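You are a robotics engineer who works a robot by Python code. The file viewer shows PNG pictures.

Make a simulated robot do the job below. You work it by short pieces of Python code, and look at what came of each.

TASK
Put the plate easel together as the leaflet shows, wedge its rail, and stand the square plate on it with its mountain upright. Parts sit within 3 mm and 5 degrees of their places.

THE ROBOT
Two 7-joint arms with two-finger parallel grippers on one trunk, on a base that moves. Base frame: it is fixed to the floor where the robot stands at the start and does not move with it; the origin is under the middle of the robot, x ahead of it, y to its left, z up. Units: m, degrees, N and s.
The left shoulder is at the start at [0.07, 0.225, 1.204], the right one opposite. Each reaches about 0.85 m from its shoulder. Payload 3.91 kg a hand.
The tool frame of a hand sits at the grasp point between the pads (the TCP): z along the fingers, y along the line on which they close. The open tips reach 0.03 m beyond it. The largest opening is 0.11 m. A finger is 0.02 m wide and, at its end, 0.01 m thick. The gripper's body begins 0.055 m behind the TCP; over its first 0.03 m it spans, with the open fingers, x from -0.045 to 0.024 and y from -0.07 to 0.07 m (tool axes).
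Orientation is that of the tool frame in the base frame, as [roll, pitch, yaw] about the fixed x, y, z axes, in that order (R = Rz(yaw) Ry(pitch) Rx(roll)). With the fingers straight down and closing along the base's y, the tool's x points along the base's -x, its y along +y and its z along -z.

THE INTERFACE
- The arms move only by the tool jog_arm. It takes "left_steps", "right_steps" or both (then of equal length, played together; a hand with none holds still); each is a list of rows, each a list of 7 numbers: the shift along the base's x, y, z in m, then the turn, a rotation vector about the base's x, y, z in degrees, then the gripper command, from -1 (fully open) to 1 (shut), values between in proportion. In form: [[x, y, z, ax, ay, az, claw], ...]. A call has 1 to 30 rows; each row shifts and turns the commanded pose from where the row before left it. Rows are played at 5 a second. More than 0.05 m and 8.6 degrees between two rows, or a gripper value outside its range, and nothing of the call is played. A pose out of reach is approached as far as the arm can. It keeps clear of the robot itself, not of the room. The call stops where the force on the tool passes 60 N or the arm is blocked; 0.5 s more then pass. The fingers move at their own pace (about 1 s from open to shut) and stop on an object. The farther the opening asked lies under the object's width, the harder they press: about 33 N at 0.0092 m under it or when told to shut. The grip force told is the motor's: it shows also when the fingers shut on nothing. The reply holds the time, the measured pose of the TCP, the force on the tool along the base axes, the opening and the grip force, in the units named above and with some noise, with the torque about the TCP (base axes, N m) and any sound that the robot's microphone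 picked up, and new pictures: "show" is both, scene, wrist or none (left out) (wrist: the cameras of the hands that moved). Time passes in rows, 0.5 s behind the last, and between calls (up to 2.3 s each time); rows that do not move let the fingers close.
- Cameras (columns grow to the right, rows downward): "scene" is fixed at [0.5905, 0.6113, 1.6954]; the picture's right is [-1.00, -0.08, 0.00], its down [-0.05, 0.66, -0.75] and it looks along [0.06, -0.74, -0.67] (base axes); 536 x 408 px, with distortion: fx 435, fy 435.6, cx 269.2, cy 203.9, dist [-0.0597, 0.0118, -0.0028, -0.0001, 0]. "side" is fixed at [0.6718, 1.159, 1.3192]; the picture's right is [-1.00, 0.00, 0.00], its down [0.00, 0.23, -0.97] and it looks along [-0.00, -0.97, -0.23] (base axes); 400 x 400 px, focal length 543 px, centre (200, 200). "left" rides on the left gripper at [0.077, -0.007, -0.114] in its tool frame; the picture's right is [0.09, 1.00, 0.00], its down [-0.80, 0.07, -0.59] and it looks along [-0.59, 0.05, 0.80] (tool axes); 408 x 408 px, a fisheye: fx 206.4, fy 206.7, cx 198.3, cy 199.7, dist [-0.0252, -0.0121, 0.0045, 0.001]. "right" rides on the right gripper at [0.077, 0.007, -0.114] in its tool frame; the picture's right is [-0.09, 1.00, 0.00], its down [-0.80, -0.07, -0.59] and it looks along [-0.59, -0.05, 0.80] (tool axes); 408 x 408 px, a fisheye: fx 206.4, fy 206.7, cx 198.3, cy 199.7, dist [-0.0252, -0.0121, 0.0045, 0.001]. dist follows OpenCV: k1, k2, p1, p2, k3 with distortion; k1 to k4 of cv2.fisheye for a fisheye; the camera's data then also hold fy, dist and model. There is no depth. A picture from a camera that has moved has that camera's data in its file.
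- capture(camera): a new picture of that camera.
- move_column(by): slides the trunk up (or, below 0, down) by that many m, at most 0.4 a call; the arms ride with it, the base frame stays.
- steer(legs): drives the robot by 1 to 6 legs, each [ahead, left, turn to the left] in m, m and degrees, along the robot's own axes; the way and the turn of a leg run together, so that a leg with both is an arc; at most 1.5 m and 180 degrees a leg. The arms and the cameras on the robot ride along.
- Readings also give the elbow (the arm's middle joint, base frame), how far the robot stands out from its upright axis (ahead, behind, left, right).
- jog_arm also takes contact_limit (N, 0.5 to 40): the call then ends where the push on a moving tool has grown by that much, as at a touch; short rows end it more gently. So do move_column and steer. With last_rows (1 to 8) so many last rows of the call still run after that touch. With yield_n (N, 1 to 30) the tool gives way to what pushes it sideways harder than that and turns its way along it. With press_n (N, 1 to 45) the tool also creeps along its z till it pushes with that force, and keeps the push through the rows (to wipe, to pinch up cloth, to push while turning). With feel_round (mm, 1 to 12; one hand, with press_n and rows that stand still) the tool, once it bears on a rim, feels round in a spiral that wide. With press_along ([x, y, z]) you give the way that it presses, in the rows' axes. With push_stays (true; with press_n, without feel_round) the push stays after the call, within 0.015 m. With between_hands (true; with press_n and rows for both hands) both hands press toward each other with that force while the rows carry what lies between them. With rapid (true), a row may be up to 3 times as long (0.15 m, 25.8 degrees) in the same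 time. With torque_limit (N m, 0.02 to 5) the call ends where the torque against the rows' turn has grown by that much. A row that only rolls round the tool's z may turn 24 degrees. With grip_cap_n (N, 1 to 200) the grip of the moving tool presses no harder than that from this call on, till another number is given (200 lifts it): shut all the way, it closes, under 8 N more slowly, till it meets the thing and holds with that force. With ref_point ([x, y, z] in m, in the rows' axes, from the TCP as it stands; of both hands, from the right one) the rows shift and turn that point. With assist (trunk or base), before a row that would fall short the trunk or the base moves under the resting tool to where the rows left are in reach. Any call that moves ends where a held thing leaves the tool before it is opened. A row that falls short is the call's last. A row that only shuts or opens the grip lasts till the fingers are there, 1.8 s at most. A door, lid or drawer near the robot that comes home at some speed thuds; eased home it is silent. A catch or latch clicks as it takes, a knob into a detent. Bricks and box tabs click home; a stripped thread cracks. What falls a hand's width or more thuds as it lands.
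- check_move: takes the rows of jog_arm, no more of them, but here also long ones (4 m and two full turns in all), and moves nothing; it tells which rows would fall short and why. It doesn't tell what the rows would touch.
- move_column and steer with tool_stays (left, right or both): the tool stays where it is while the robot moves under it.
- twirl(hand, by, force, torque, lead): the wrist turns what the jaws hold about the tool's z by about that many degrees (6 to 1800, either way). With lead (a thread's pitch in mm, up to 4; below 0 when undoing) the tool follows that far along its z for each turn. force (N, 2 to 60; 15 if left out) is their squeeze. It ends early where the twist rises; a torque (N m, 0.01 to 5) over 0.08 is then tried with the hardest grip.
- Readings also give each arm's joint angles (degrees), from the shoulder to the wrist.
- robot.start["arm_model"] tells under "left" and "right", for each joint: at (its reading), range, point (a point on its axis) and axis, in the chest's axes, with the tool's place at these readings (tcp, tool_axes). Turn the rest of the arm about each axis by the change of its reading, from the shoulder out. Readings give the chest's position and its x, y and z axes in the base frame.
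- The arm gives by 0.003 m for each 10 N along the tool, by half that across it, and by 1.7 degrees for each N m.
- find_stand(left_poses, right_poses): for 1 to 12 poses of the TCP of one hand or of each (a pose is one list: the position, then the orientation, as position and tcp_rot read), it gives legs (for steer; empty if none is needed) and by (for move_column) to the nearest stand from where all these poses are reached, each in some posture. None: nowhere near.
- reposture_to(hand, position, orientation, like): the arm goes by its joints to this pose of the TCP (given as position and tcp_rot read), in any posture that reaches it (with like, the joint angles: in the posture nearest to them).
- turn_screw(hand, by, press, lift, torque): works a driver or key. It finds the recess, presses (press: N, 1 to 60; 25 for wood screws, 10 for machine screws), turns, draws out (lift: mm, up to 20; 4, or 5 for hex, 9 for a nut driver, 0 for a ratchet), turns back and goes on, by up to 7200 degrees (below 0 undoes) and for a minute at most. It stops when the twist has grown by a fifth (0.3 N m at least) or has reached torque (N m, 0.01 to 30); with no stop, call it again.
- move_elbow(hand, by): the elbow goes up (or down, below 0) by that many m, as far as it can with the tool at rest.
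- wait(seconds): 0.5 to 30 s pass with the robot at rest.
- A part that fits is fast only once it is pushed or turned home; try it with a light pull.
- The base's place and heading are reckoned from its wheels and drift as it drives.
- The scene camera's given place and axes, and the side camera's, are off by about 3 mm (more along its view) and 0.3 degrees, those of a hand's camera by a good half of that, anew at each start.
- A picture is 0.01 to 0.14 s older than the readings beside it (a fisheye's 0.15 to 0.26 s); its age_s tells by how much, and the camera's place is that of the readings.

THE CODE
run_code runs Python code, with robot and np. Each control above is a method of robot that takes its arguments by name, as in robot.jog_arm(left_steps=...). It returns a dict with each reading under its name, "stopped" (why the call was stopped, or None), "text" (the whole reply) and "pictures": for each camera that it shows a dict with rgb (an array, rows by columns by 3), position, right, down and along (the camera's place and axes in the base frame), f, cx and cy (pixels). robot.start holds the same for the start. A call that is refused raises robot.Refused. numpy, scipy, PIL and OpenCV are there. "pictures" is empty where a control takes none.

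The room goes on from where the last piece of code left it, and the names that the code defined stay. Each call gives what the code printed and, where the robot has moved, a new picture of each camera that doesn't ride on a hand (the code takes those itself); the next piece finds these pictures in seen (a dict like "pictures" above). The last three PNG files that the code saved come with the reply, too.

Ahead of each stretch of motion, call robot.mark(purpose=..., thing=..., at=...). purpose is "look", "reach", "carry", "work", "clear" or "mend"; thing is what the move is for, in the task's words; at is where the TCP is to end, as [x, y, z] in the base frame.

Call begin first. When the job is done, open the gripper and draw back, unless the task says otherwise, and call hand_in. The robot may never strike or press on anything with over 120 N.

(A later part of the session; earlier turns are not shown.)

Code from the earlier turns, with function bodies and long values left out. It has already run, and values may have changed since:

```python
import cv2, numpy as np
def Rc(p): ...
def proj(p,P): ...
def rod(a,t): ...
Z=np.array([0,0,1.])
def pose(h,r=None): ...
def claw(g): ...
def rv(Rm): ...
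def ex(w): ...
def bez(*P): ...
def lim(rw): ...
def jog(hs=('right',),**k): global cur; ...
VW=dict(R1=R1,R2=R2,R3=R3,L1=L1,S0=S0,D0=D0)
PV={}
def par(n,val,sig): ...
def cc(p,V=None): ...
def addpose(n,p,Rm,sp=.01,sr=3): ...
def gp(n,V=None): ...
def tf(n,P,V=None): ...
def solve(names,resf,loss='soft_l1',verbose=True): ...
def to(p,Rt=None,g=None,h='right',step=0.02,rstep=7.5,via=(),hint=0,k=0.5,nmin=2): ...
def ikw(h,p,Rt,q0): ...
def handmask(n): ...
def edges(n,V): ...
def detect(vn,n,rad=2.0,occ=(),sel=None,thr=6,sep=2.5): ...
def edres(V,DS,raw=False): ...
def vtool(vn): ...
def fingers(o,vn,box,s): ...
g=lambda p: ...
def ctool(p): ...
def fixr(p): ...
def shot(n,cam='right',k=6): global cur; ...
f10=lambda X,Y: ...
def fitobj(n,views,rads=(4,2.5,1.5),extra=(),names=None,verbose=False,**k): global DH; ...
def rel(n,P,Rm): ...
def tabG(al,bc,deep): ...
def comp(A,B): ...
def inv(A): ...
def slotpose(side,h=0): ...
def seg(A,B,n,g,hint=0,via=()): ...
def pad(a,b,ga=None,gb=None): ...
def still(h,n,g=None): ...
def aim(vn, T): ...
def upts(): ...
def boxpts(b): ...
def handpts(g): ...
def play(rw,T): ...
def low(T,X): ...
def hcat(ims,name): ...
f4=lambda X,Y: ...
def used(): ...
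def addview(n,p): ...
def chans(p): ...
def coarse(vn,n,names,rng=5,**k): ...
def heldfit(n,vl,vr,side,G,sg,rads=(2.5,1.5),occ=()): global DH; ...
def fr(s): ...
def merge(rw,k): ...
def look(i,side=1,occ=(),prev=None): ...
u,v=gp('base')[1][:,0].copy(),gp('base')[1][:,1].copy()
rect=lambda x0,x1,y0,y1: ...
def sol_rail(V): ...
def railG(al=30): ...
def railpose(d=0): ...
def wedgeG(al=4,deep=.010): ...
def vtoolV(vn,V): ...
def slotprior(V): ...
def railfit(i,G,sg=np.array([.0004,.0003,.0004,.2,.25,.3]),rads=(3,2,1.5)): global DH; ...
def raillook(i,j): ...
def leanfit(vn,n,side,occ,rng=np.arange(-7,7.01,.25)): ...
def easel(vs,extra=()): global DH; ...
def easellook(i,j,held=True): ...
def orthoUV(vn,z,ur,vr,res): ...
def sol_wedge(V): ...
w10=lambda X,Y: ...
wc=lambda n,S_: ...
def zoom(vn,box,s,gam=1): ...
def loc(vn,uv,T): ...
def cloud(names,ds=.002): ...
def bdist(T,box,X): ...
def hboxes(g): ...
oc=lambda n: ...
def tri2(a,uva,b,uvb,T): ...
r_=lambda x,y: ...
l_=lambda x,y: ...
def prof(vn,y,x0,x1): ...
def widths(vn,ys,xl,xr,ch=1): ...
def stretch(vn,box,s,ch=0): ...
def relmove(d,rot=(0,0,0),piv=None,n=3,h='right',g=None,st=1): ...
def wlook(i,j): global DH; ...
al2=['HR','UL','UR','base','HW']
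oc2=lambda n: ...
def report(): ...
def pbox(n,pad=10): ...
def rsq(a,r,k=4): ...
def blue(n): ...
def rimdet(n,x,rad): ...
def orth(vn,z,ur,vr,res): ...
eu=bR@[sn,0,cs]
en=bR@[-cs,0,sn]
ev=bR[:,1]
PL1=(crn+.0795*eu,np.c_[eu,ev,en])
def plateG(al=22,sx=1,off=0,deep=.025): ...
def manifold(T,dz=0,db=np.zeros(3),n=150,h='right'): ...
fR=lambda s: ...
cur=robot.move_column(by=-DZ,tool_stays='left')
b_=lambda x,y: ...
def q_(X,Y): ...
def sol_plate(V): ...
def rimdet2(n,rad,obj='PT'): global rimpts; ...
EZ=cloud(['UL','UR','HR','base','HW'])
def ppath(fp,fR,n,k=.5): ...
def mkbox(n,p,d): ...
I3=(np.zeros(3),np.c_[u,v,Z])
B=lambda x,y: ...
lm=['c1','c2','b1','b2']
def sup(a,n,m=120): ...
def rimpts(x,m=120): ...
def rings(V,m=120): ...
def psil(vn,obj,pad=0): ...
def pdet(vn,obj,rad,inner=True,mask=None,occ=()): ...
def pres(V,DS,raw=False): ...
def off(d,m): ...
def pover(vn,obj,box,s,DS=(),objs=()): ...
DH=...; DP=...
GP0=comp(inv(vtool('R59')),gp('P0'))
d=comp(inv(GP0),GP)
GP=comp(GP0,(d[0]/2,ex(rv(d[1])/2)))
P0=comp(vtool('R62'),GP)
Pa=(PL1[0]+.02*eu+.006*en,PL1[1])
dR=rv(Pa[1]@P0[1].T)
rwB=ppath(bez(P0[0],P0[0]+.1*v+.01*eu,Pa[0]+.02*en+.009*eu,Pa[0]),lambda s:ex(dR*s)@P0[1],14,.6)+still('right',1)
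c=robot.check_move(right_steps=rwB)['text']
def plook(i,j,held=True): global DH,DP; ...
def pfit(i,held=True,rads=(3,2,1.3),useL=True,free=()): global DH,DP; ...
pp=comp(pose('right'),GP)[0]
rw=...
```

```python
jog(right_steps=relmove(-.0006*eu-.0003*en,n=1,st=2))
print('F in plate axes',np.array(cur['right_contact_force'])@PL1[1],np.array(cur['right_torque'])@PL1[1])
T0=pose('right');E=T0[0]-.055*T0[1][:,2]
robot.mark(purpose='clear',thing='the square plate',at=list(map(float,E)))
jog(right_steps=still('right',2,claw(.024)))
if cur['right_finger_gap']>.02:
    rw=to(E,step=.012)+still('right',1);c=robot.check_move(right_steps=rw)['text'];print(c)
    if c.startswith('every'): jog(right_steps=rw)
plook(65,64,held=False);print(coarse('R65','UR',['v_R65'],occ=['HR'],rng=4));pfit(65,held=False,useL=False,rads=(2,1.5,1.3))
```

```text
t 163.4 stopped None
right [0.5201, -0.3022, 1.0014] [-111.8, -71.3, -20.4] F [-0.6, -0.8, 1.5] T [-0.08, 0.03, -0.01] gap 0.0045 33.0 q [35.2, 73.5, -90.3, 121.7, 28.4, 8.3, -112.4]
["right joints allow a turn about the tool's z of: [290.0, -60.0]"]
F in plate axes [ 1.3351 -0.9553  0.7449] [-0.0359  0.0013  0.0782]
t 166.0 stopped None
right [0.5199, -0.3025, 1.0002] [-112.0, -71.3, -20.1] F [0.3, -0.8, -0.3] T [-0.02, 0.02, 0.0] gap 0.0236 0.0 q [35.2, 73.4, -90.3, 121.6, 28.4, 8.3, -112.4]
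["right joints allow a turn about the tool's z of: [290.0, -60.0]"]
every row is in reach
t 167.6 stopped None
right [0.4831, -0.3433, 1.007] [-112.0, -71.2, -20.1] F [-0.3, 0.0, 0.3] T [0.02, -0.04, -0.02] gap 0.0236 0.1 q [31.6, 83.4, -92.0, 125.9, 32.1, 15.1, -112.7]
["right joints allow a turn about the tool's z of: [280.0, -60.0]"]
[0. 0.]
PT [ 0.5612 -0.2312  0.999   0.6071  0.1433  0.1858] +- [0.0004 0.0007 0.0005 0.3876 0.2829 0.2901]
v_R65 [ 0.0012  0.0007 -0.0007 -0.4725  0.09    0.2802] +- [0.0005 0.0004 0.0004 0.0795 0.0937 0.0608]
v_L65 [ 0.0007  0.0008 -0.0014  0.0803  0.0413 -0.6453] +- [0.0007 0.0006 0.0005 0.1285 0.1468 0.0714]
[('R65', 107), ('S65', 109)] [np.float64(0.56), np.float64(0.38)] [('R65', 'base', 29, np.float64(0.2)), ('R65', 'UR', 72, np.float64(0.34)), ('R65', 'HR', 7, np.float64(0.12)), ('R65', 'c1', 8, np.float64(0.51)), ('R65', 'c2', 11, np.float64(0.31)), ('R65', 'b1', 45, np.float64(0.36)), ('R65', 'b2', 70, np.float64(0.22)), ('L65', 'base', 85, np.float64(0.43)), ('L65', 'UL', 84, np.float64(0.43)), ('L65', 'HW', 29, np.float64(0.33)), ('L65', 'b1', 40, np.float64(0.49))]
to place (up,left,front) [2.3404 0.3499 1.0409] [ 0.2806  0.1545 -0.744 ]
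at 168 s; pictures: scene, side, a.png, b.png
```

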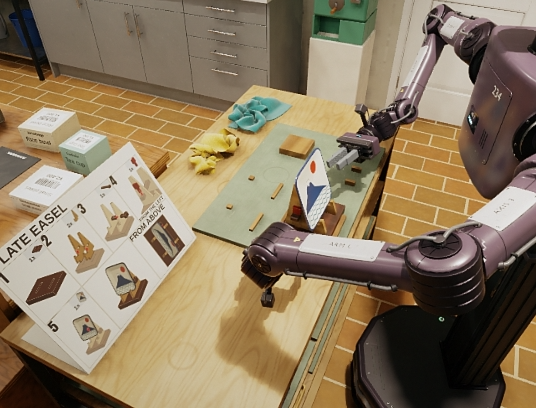

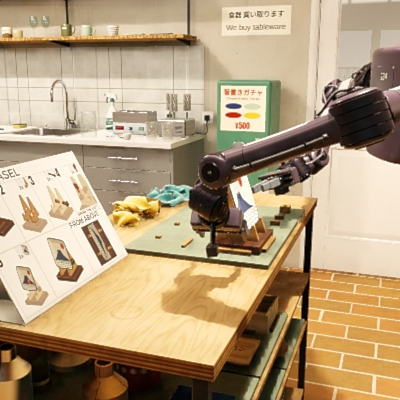

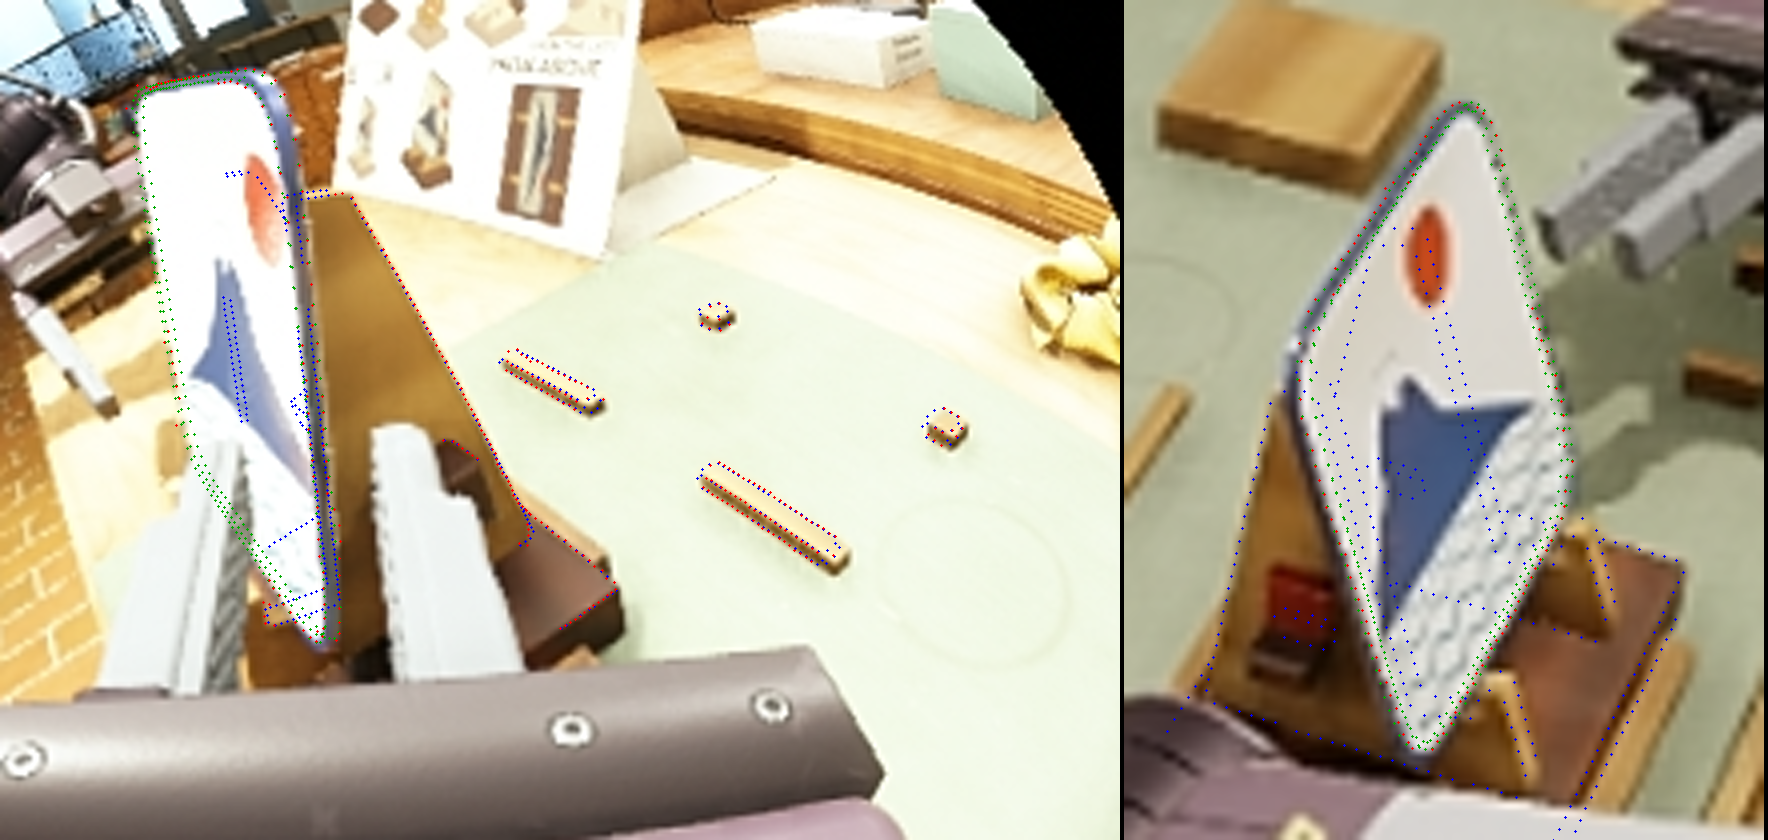

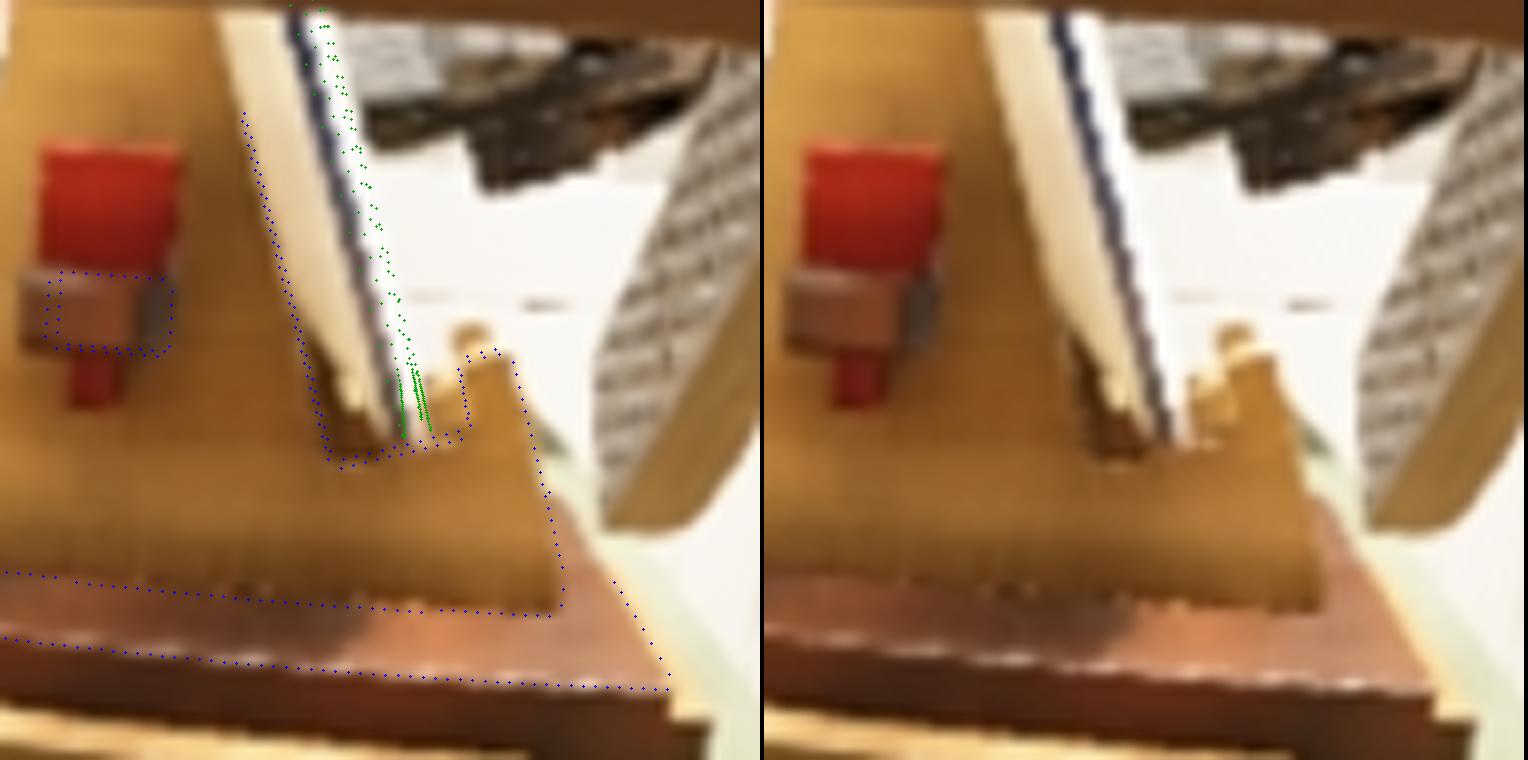

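```python
TL=pose('left');TR=pose('right');print(TL[0]@I3[1],cc('L65')['position']@I3[1])
ER=TR[0]-.08*v+.06*Z;rr=to(ER,g=claw(.08),h='right',step=.02,nmin=10)
for uu,vv,zz,yw in[(.45,.14,1.04,25),(.46,.15,1.04,20),(.48,.17,1.05,15)]:
    EL=(uu*u+vv*v+zz*Z,rod(Z,yw)@TL[1]);rl=to(EL[0],EL[1],h='left',step=.022,nmin=10,via=[TL[0]+.05*Z+.02*v-.02*u]);a,b=pad(rl,rr)
    q,e,pts=ikw('left',*EL,cur['left_joint angles']);print(len(a),q.round(),e,(EL[0]+EL[1]@[.077,0,-.114])@I3[1],robot.check_move(left_steps=a,right_steps=b)['text'])
    X=np.vstack([EZ,tf('PT',rings(PV))]);print(min(min(bdist(T,bx,X) for bx in hboxes(.094).values()) for T in play(a,TL)),min(min(bdist(T,bx,X) for bx in hboxes(.08).values()) for T in play(b,TR)))
```

```text
[0.5975 0.1461 0.9577] [0.5757 0.2817 0.9632]
11 [ 53.  88. -72. 128. -33.  23.  53.] 1.4211103673574075e-16 [0.379  0.2578 1.0422] every row is in reach
0.06288487169979966 0.026515803563157497
11 [ 56.  84. -72. 122. -39.  28.  49.] 1.1686042683828995e-16 [0.3996 0.2736 1.0422] every row is in reach
0.06288487169979966 0.026515803563157497
10 [ 63.  79. -75. 114. -47.  35.  44.] 1.142272707730776e-16 [0.4306 0.2984 1.0522] every row is in reach
0.06288487169979966 0.026515803563157497
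at 168 s; pictures: scene, side
```

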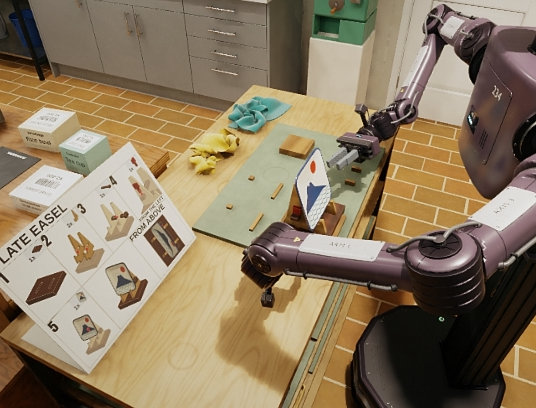

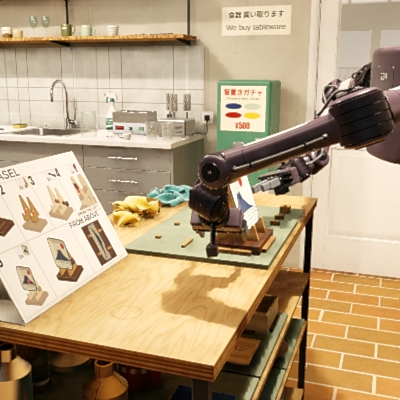

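```python
EL=(.45*u+.14*v+1.05*Z,rod(Z,25)@TL[1]);rl=to(EL[0],EL[1],h='left',step=.022,nmin=10,via=[TL[0]+.05*Z+.02*v-.02*u]);rr=to(ER,g=claw(.08),h='right',step=.02,nmin=len(rl));a,b=pad(rl,rr)
a=a+[[0]*6+[a[-1][6]]];b=b+[[0]*6+[b[-1][6]]];c=robot.check_move(left_steps=a,right_steps=b)['text'];print(c)
if c.startswith('every'):
    robot.mark(purpose='clear',thing='the plate easel',at=list(map(float,ER)))
    jog(left_steps=a,right_steps=b,hs=('left','right'))
    shot('R66');shot('L66','left');shot('S66','scene');shot('D66','side')
    hcat([np.rot90(zoom('L66',(110,60,300,225),5),2),zoom('R66',(110,70,300,225),4)],'a.png')
    hcat([zoom('S66',(265,130,365,250),7),zoom('D66',(195,160,295,270),7)],'b.png')
    hcat([zoom('S0',(0,60,420,408),2),zoom('S66',(0,60,420,408),2)],'c.png')
```

```text
every row is in reach
t 171.2 stopped None
left [0.4717, -0.0217, 1.05] [179.8, 54.6, 101.0] F [-0.9, 0.1, 0.3] T [0.05, 0.03, -0.01] gap 0.0939 0.1 q [71.7, 88.5, -89.4, 128.4, -33.3, 23.9, 54.6]
right [0.4575, -0.4187, 1.0669] [-112.1, -71.3, -20.4] F [0.7, 0.1, -0.1] T [-0.02, -0.03, 0.01] gap 0.0792 0.0 q [31.6, 104.1, -90.7, 132.3, 34.1, 26.8, -104.0]
["left joints allow a turn about the tool's z of: [220.0, -110.0]", "right joints allow a turn about the tool's z of: [280.0, -70.0]"]
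at 171 s; pictures: scene, side, a.png, b.png, c.png
```

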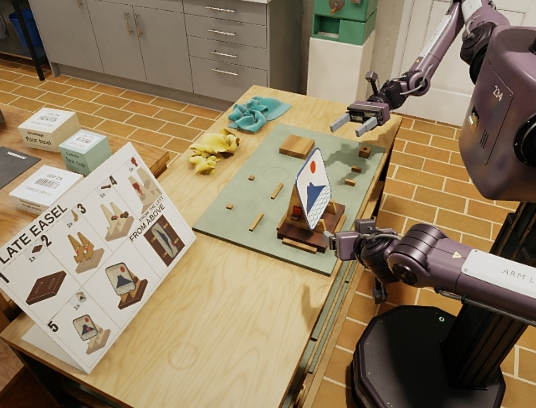

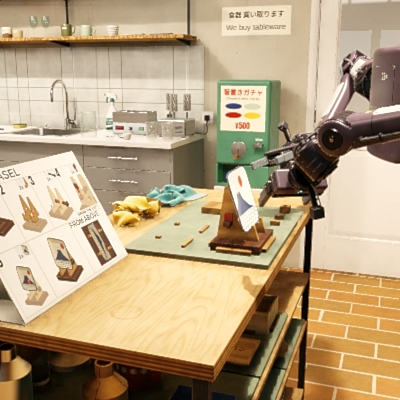

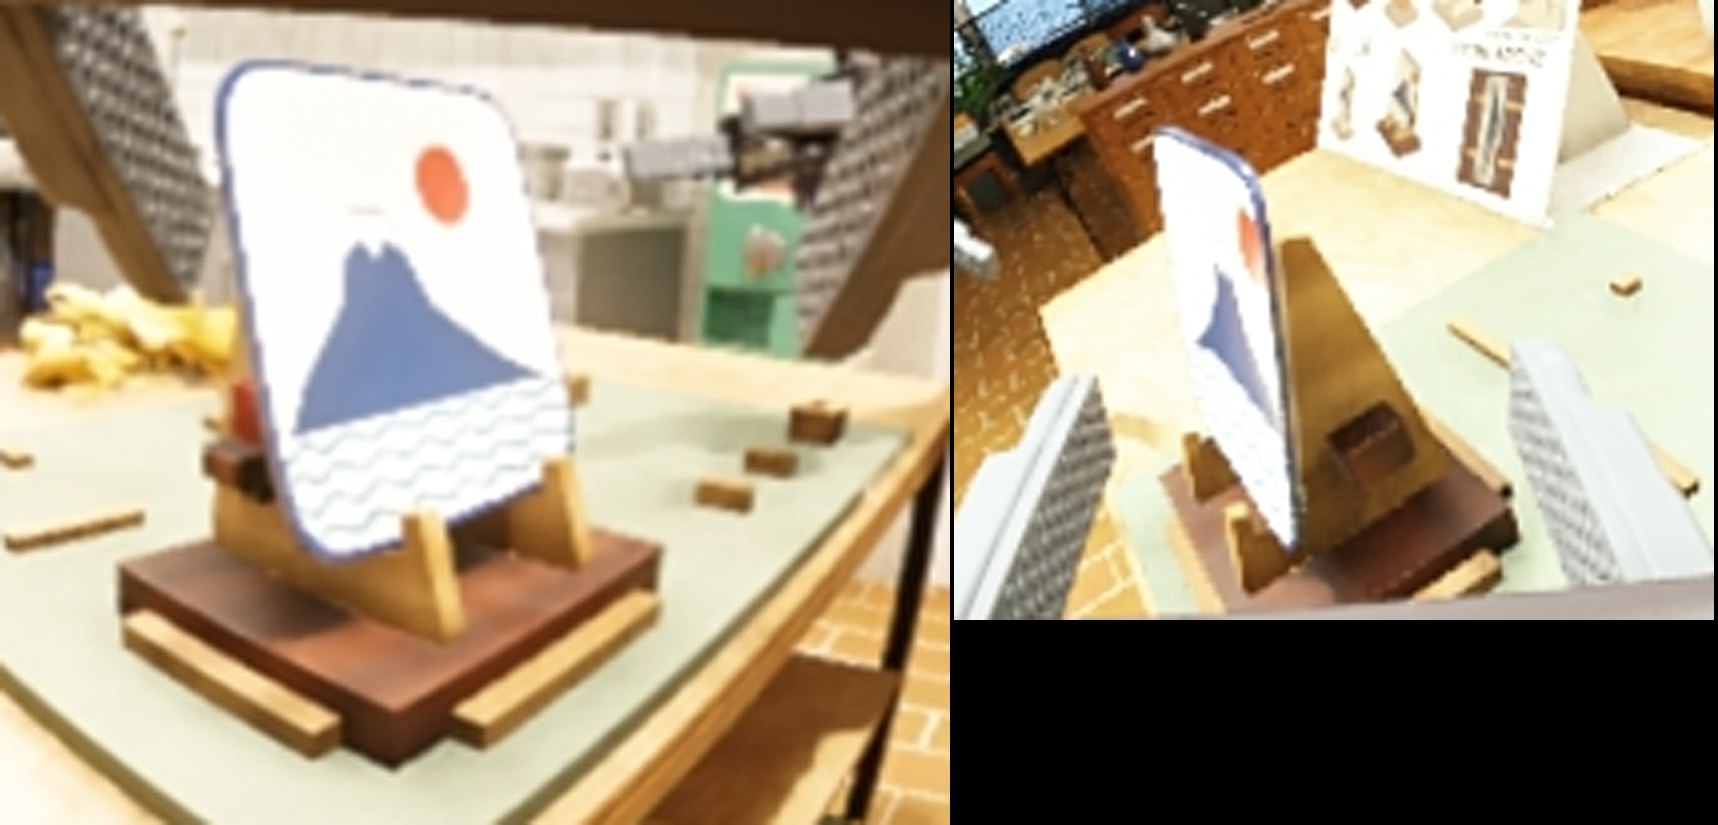

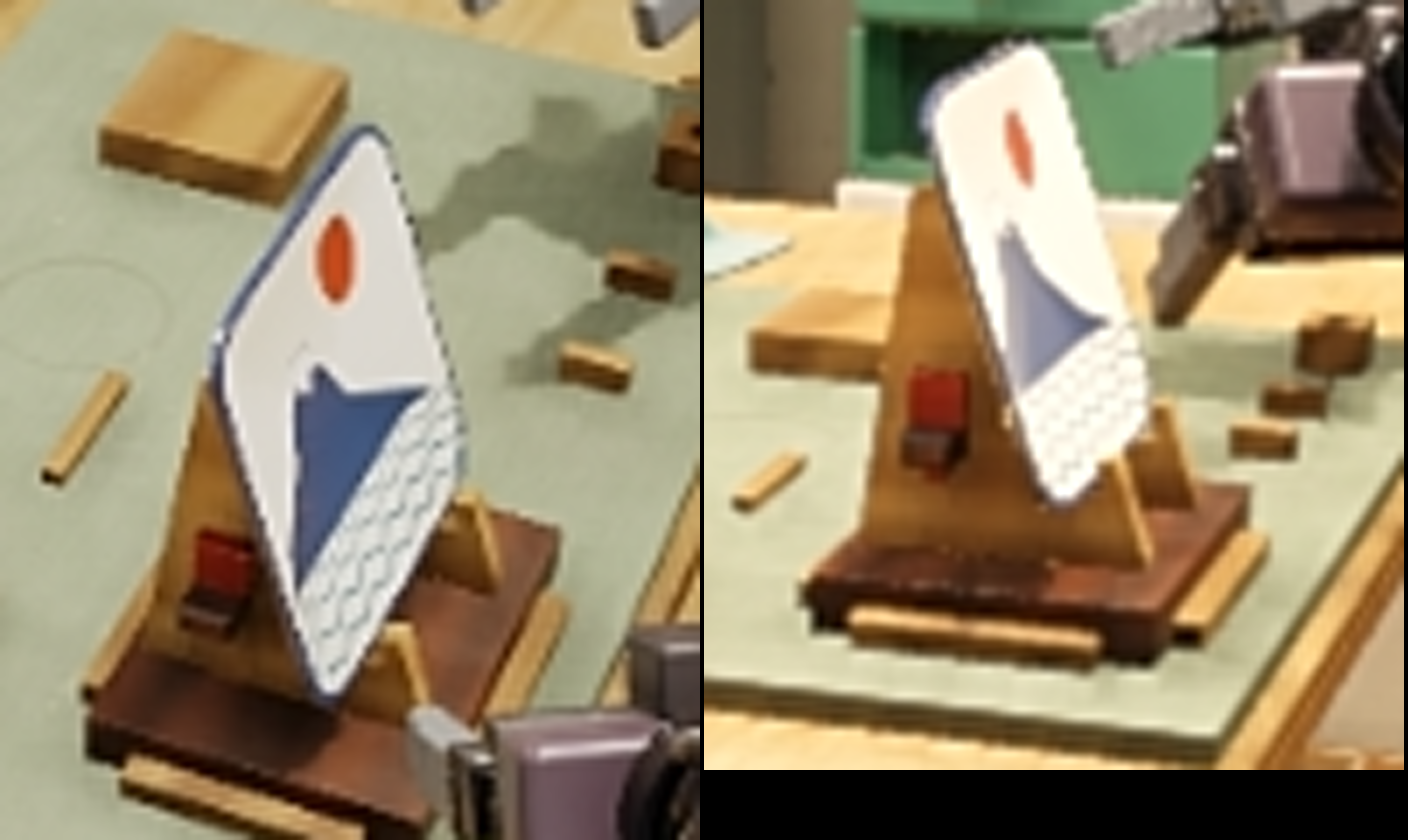

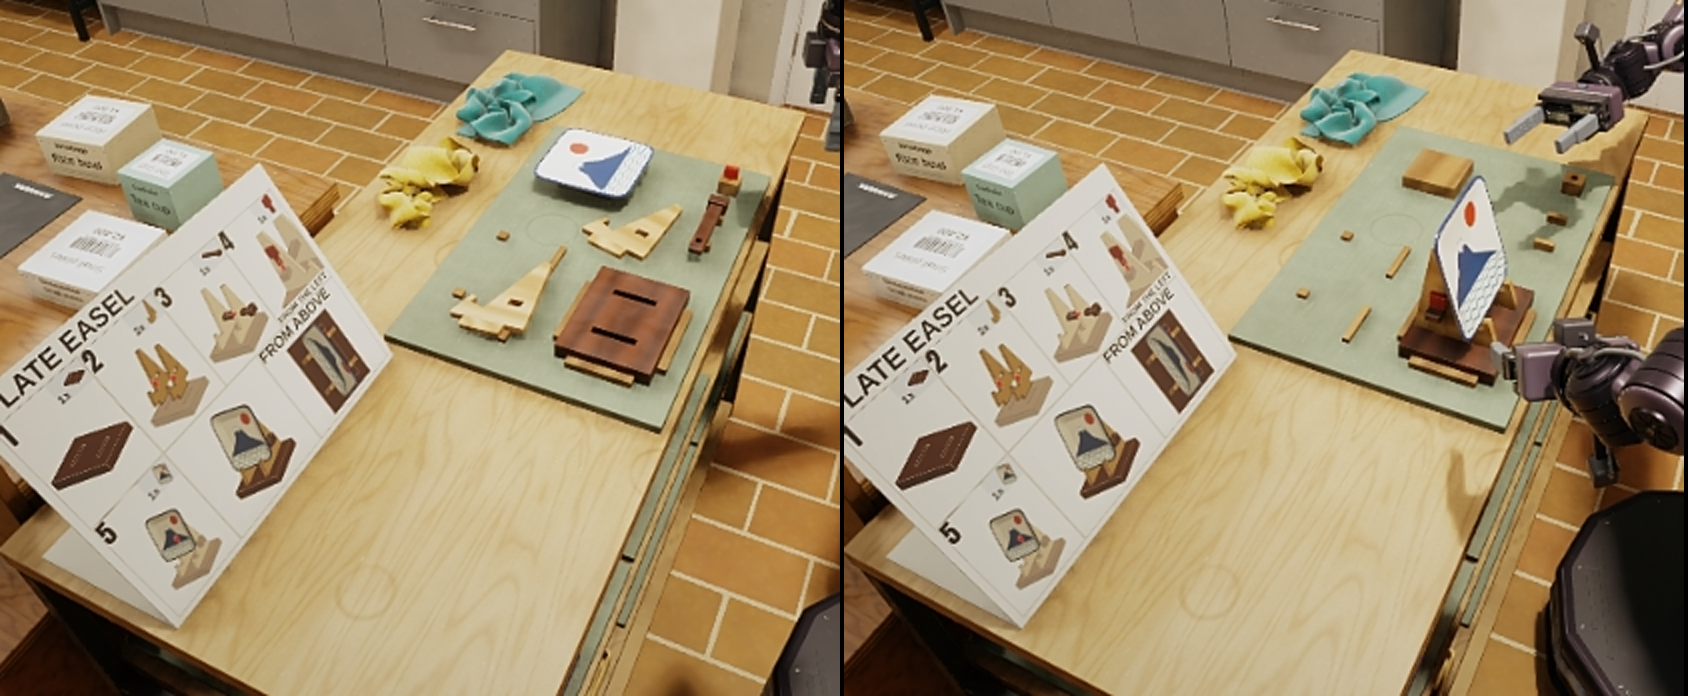

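```python
PV['v_R66']=PV['v_R65'].copy();PV['v_L66']=PV['v_L58'].copy()
for w in('R66','L66'):
    x_=PV['v_'+w].copy();par('v_'+w,np.zeros(6),np.r_[[.002]*3,[.4]*3]);PV['v_'+w]=x_;print(coarse(w,'base',['v_'+w],sel=[0,1,2,3],occ=['UR','UL','HR'],rng=4))
addpose('PT',*gp('PT'),.003,1.5);vs=['R66','L66','S66','D66','R65','L65']
def hide(w):
    m=psil(w,'PT',2)
    if w=='S66': m[228:,320:]=1
    return m
for rad in(2.2,1.5,1.2):
    DH=[off(detect(w,n,rad=rad,occ=oc2(n) if n in al2 else (),sel=[0,1,2,3] if n=='base' else None,sep=2),hide(w)) for w in vs for n in (['base','UL','UR','HR']+(['HW'] if w[0]!='R' else [])+(lm if w in('R65','S66') else []))]
    DP=[pdet(w,'PT',rad) for w in vs[:5]];RL=np.c_[sup(.0784,7.4),np.full(120,.015)];RD=[rimdet2('L66',2)]
    solve(['PT','UL','UR','HR','HW','ps']+['v_'+w for w in vs if w[0] in 'RL'],lambda V:np.r_[pres(V,DP),edres(V,DH),np.concatenate([((proj(cc(n,V),tf('PT',RL[I],V))-q)*nr).sum(1)/1. for n,I,q,nr in RD])],verbose=False)
report();d=comp(inv(PL1),gp('PT'));print('plate (up,left,front)',d[0]*1e3,rv(d[1]),PV['ps'])
hcat([np.rot90(pover('L66','PT',(160,65,285,220),6,DH+DP,al2),2),pover('R66','PT',(150,95,260,225),7,DH+DP,al2[:4])],'a.png')
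```

```text
[-0.5 -1.5]
[0.5 0. ]
UL off [0.3867 1.0852 0.0762] rot [-0.1383 -0.2087  0.3852]
UR off [-0.5079  0.5957 -0.2718] rot [ 0.8789 -0.1063  0.3319]
rail off [-1.3561  0.4815  1.1027] [-0.0734  0.2928 -0.5006]
wedge off [ 0.2866 -0.3858  0.8634] [ 1.7155  1.3308 -1.2931]
plate (up,left,front) [ 1.6542  0.4563 -0.7275] [ 0.1461  0.6601 -0.004 ] [0.076  0.0787 7.0583 0.0158 0.0156 0.013 ]
at 171 s; pictures: a.png
```

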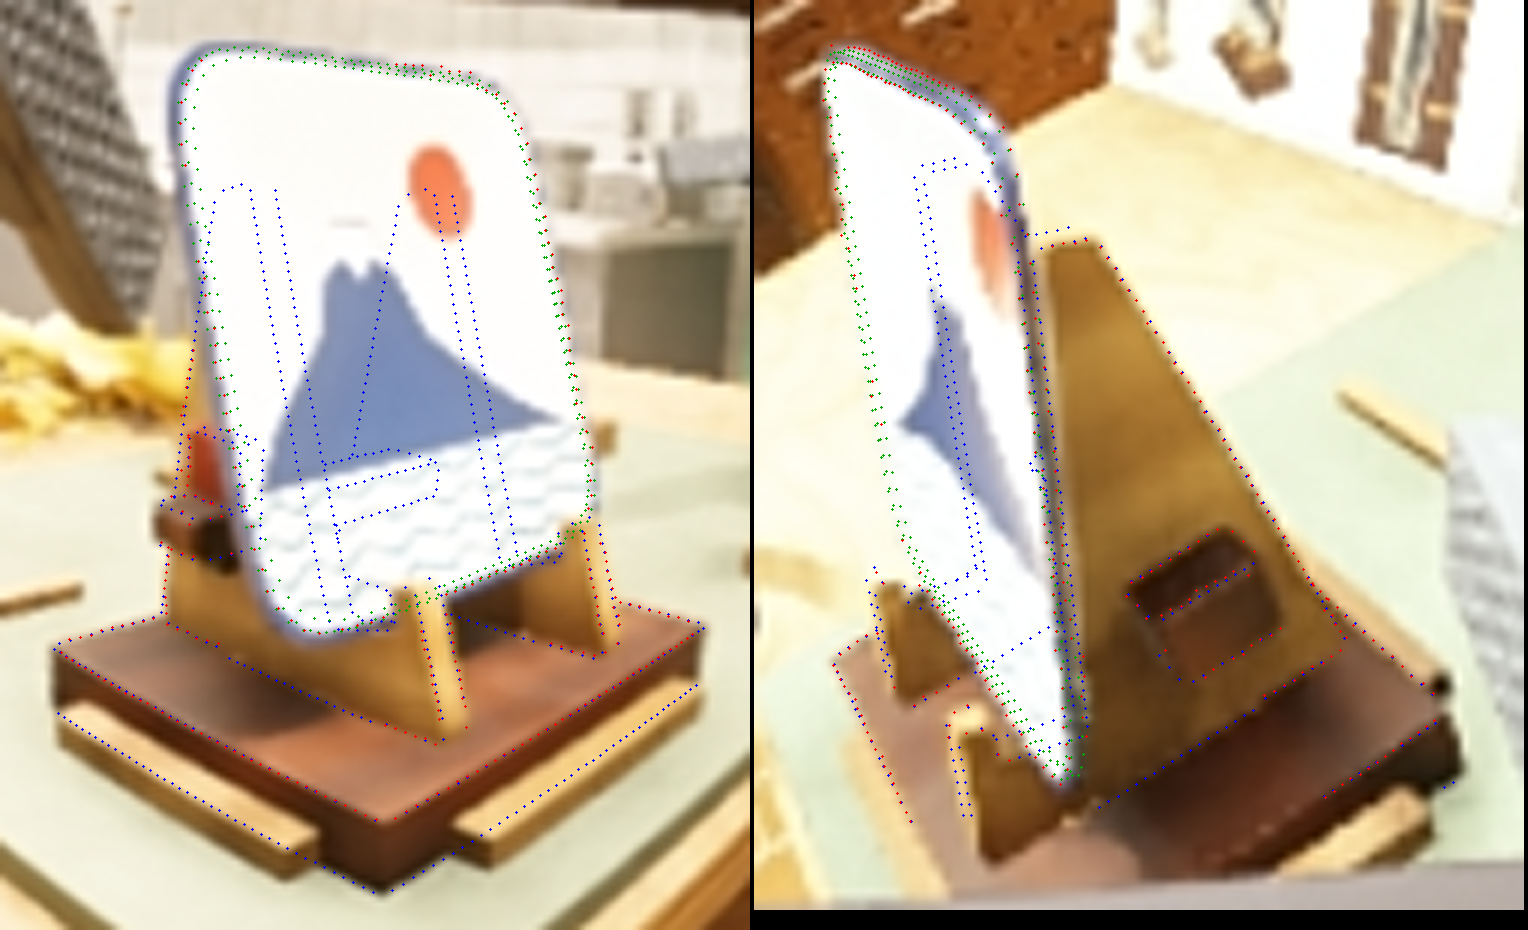

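Request:
hand_in()

```text
Handed in.
```

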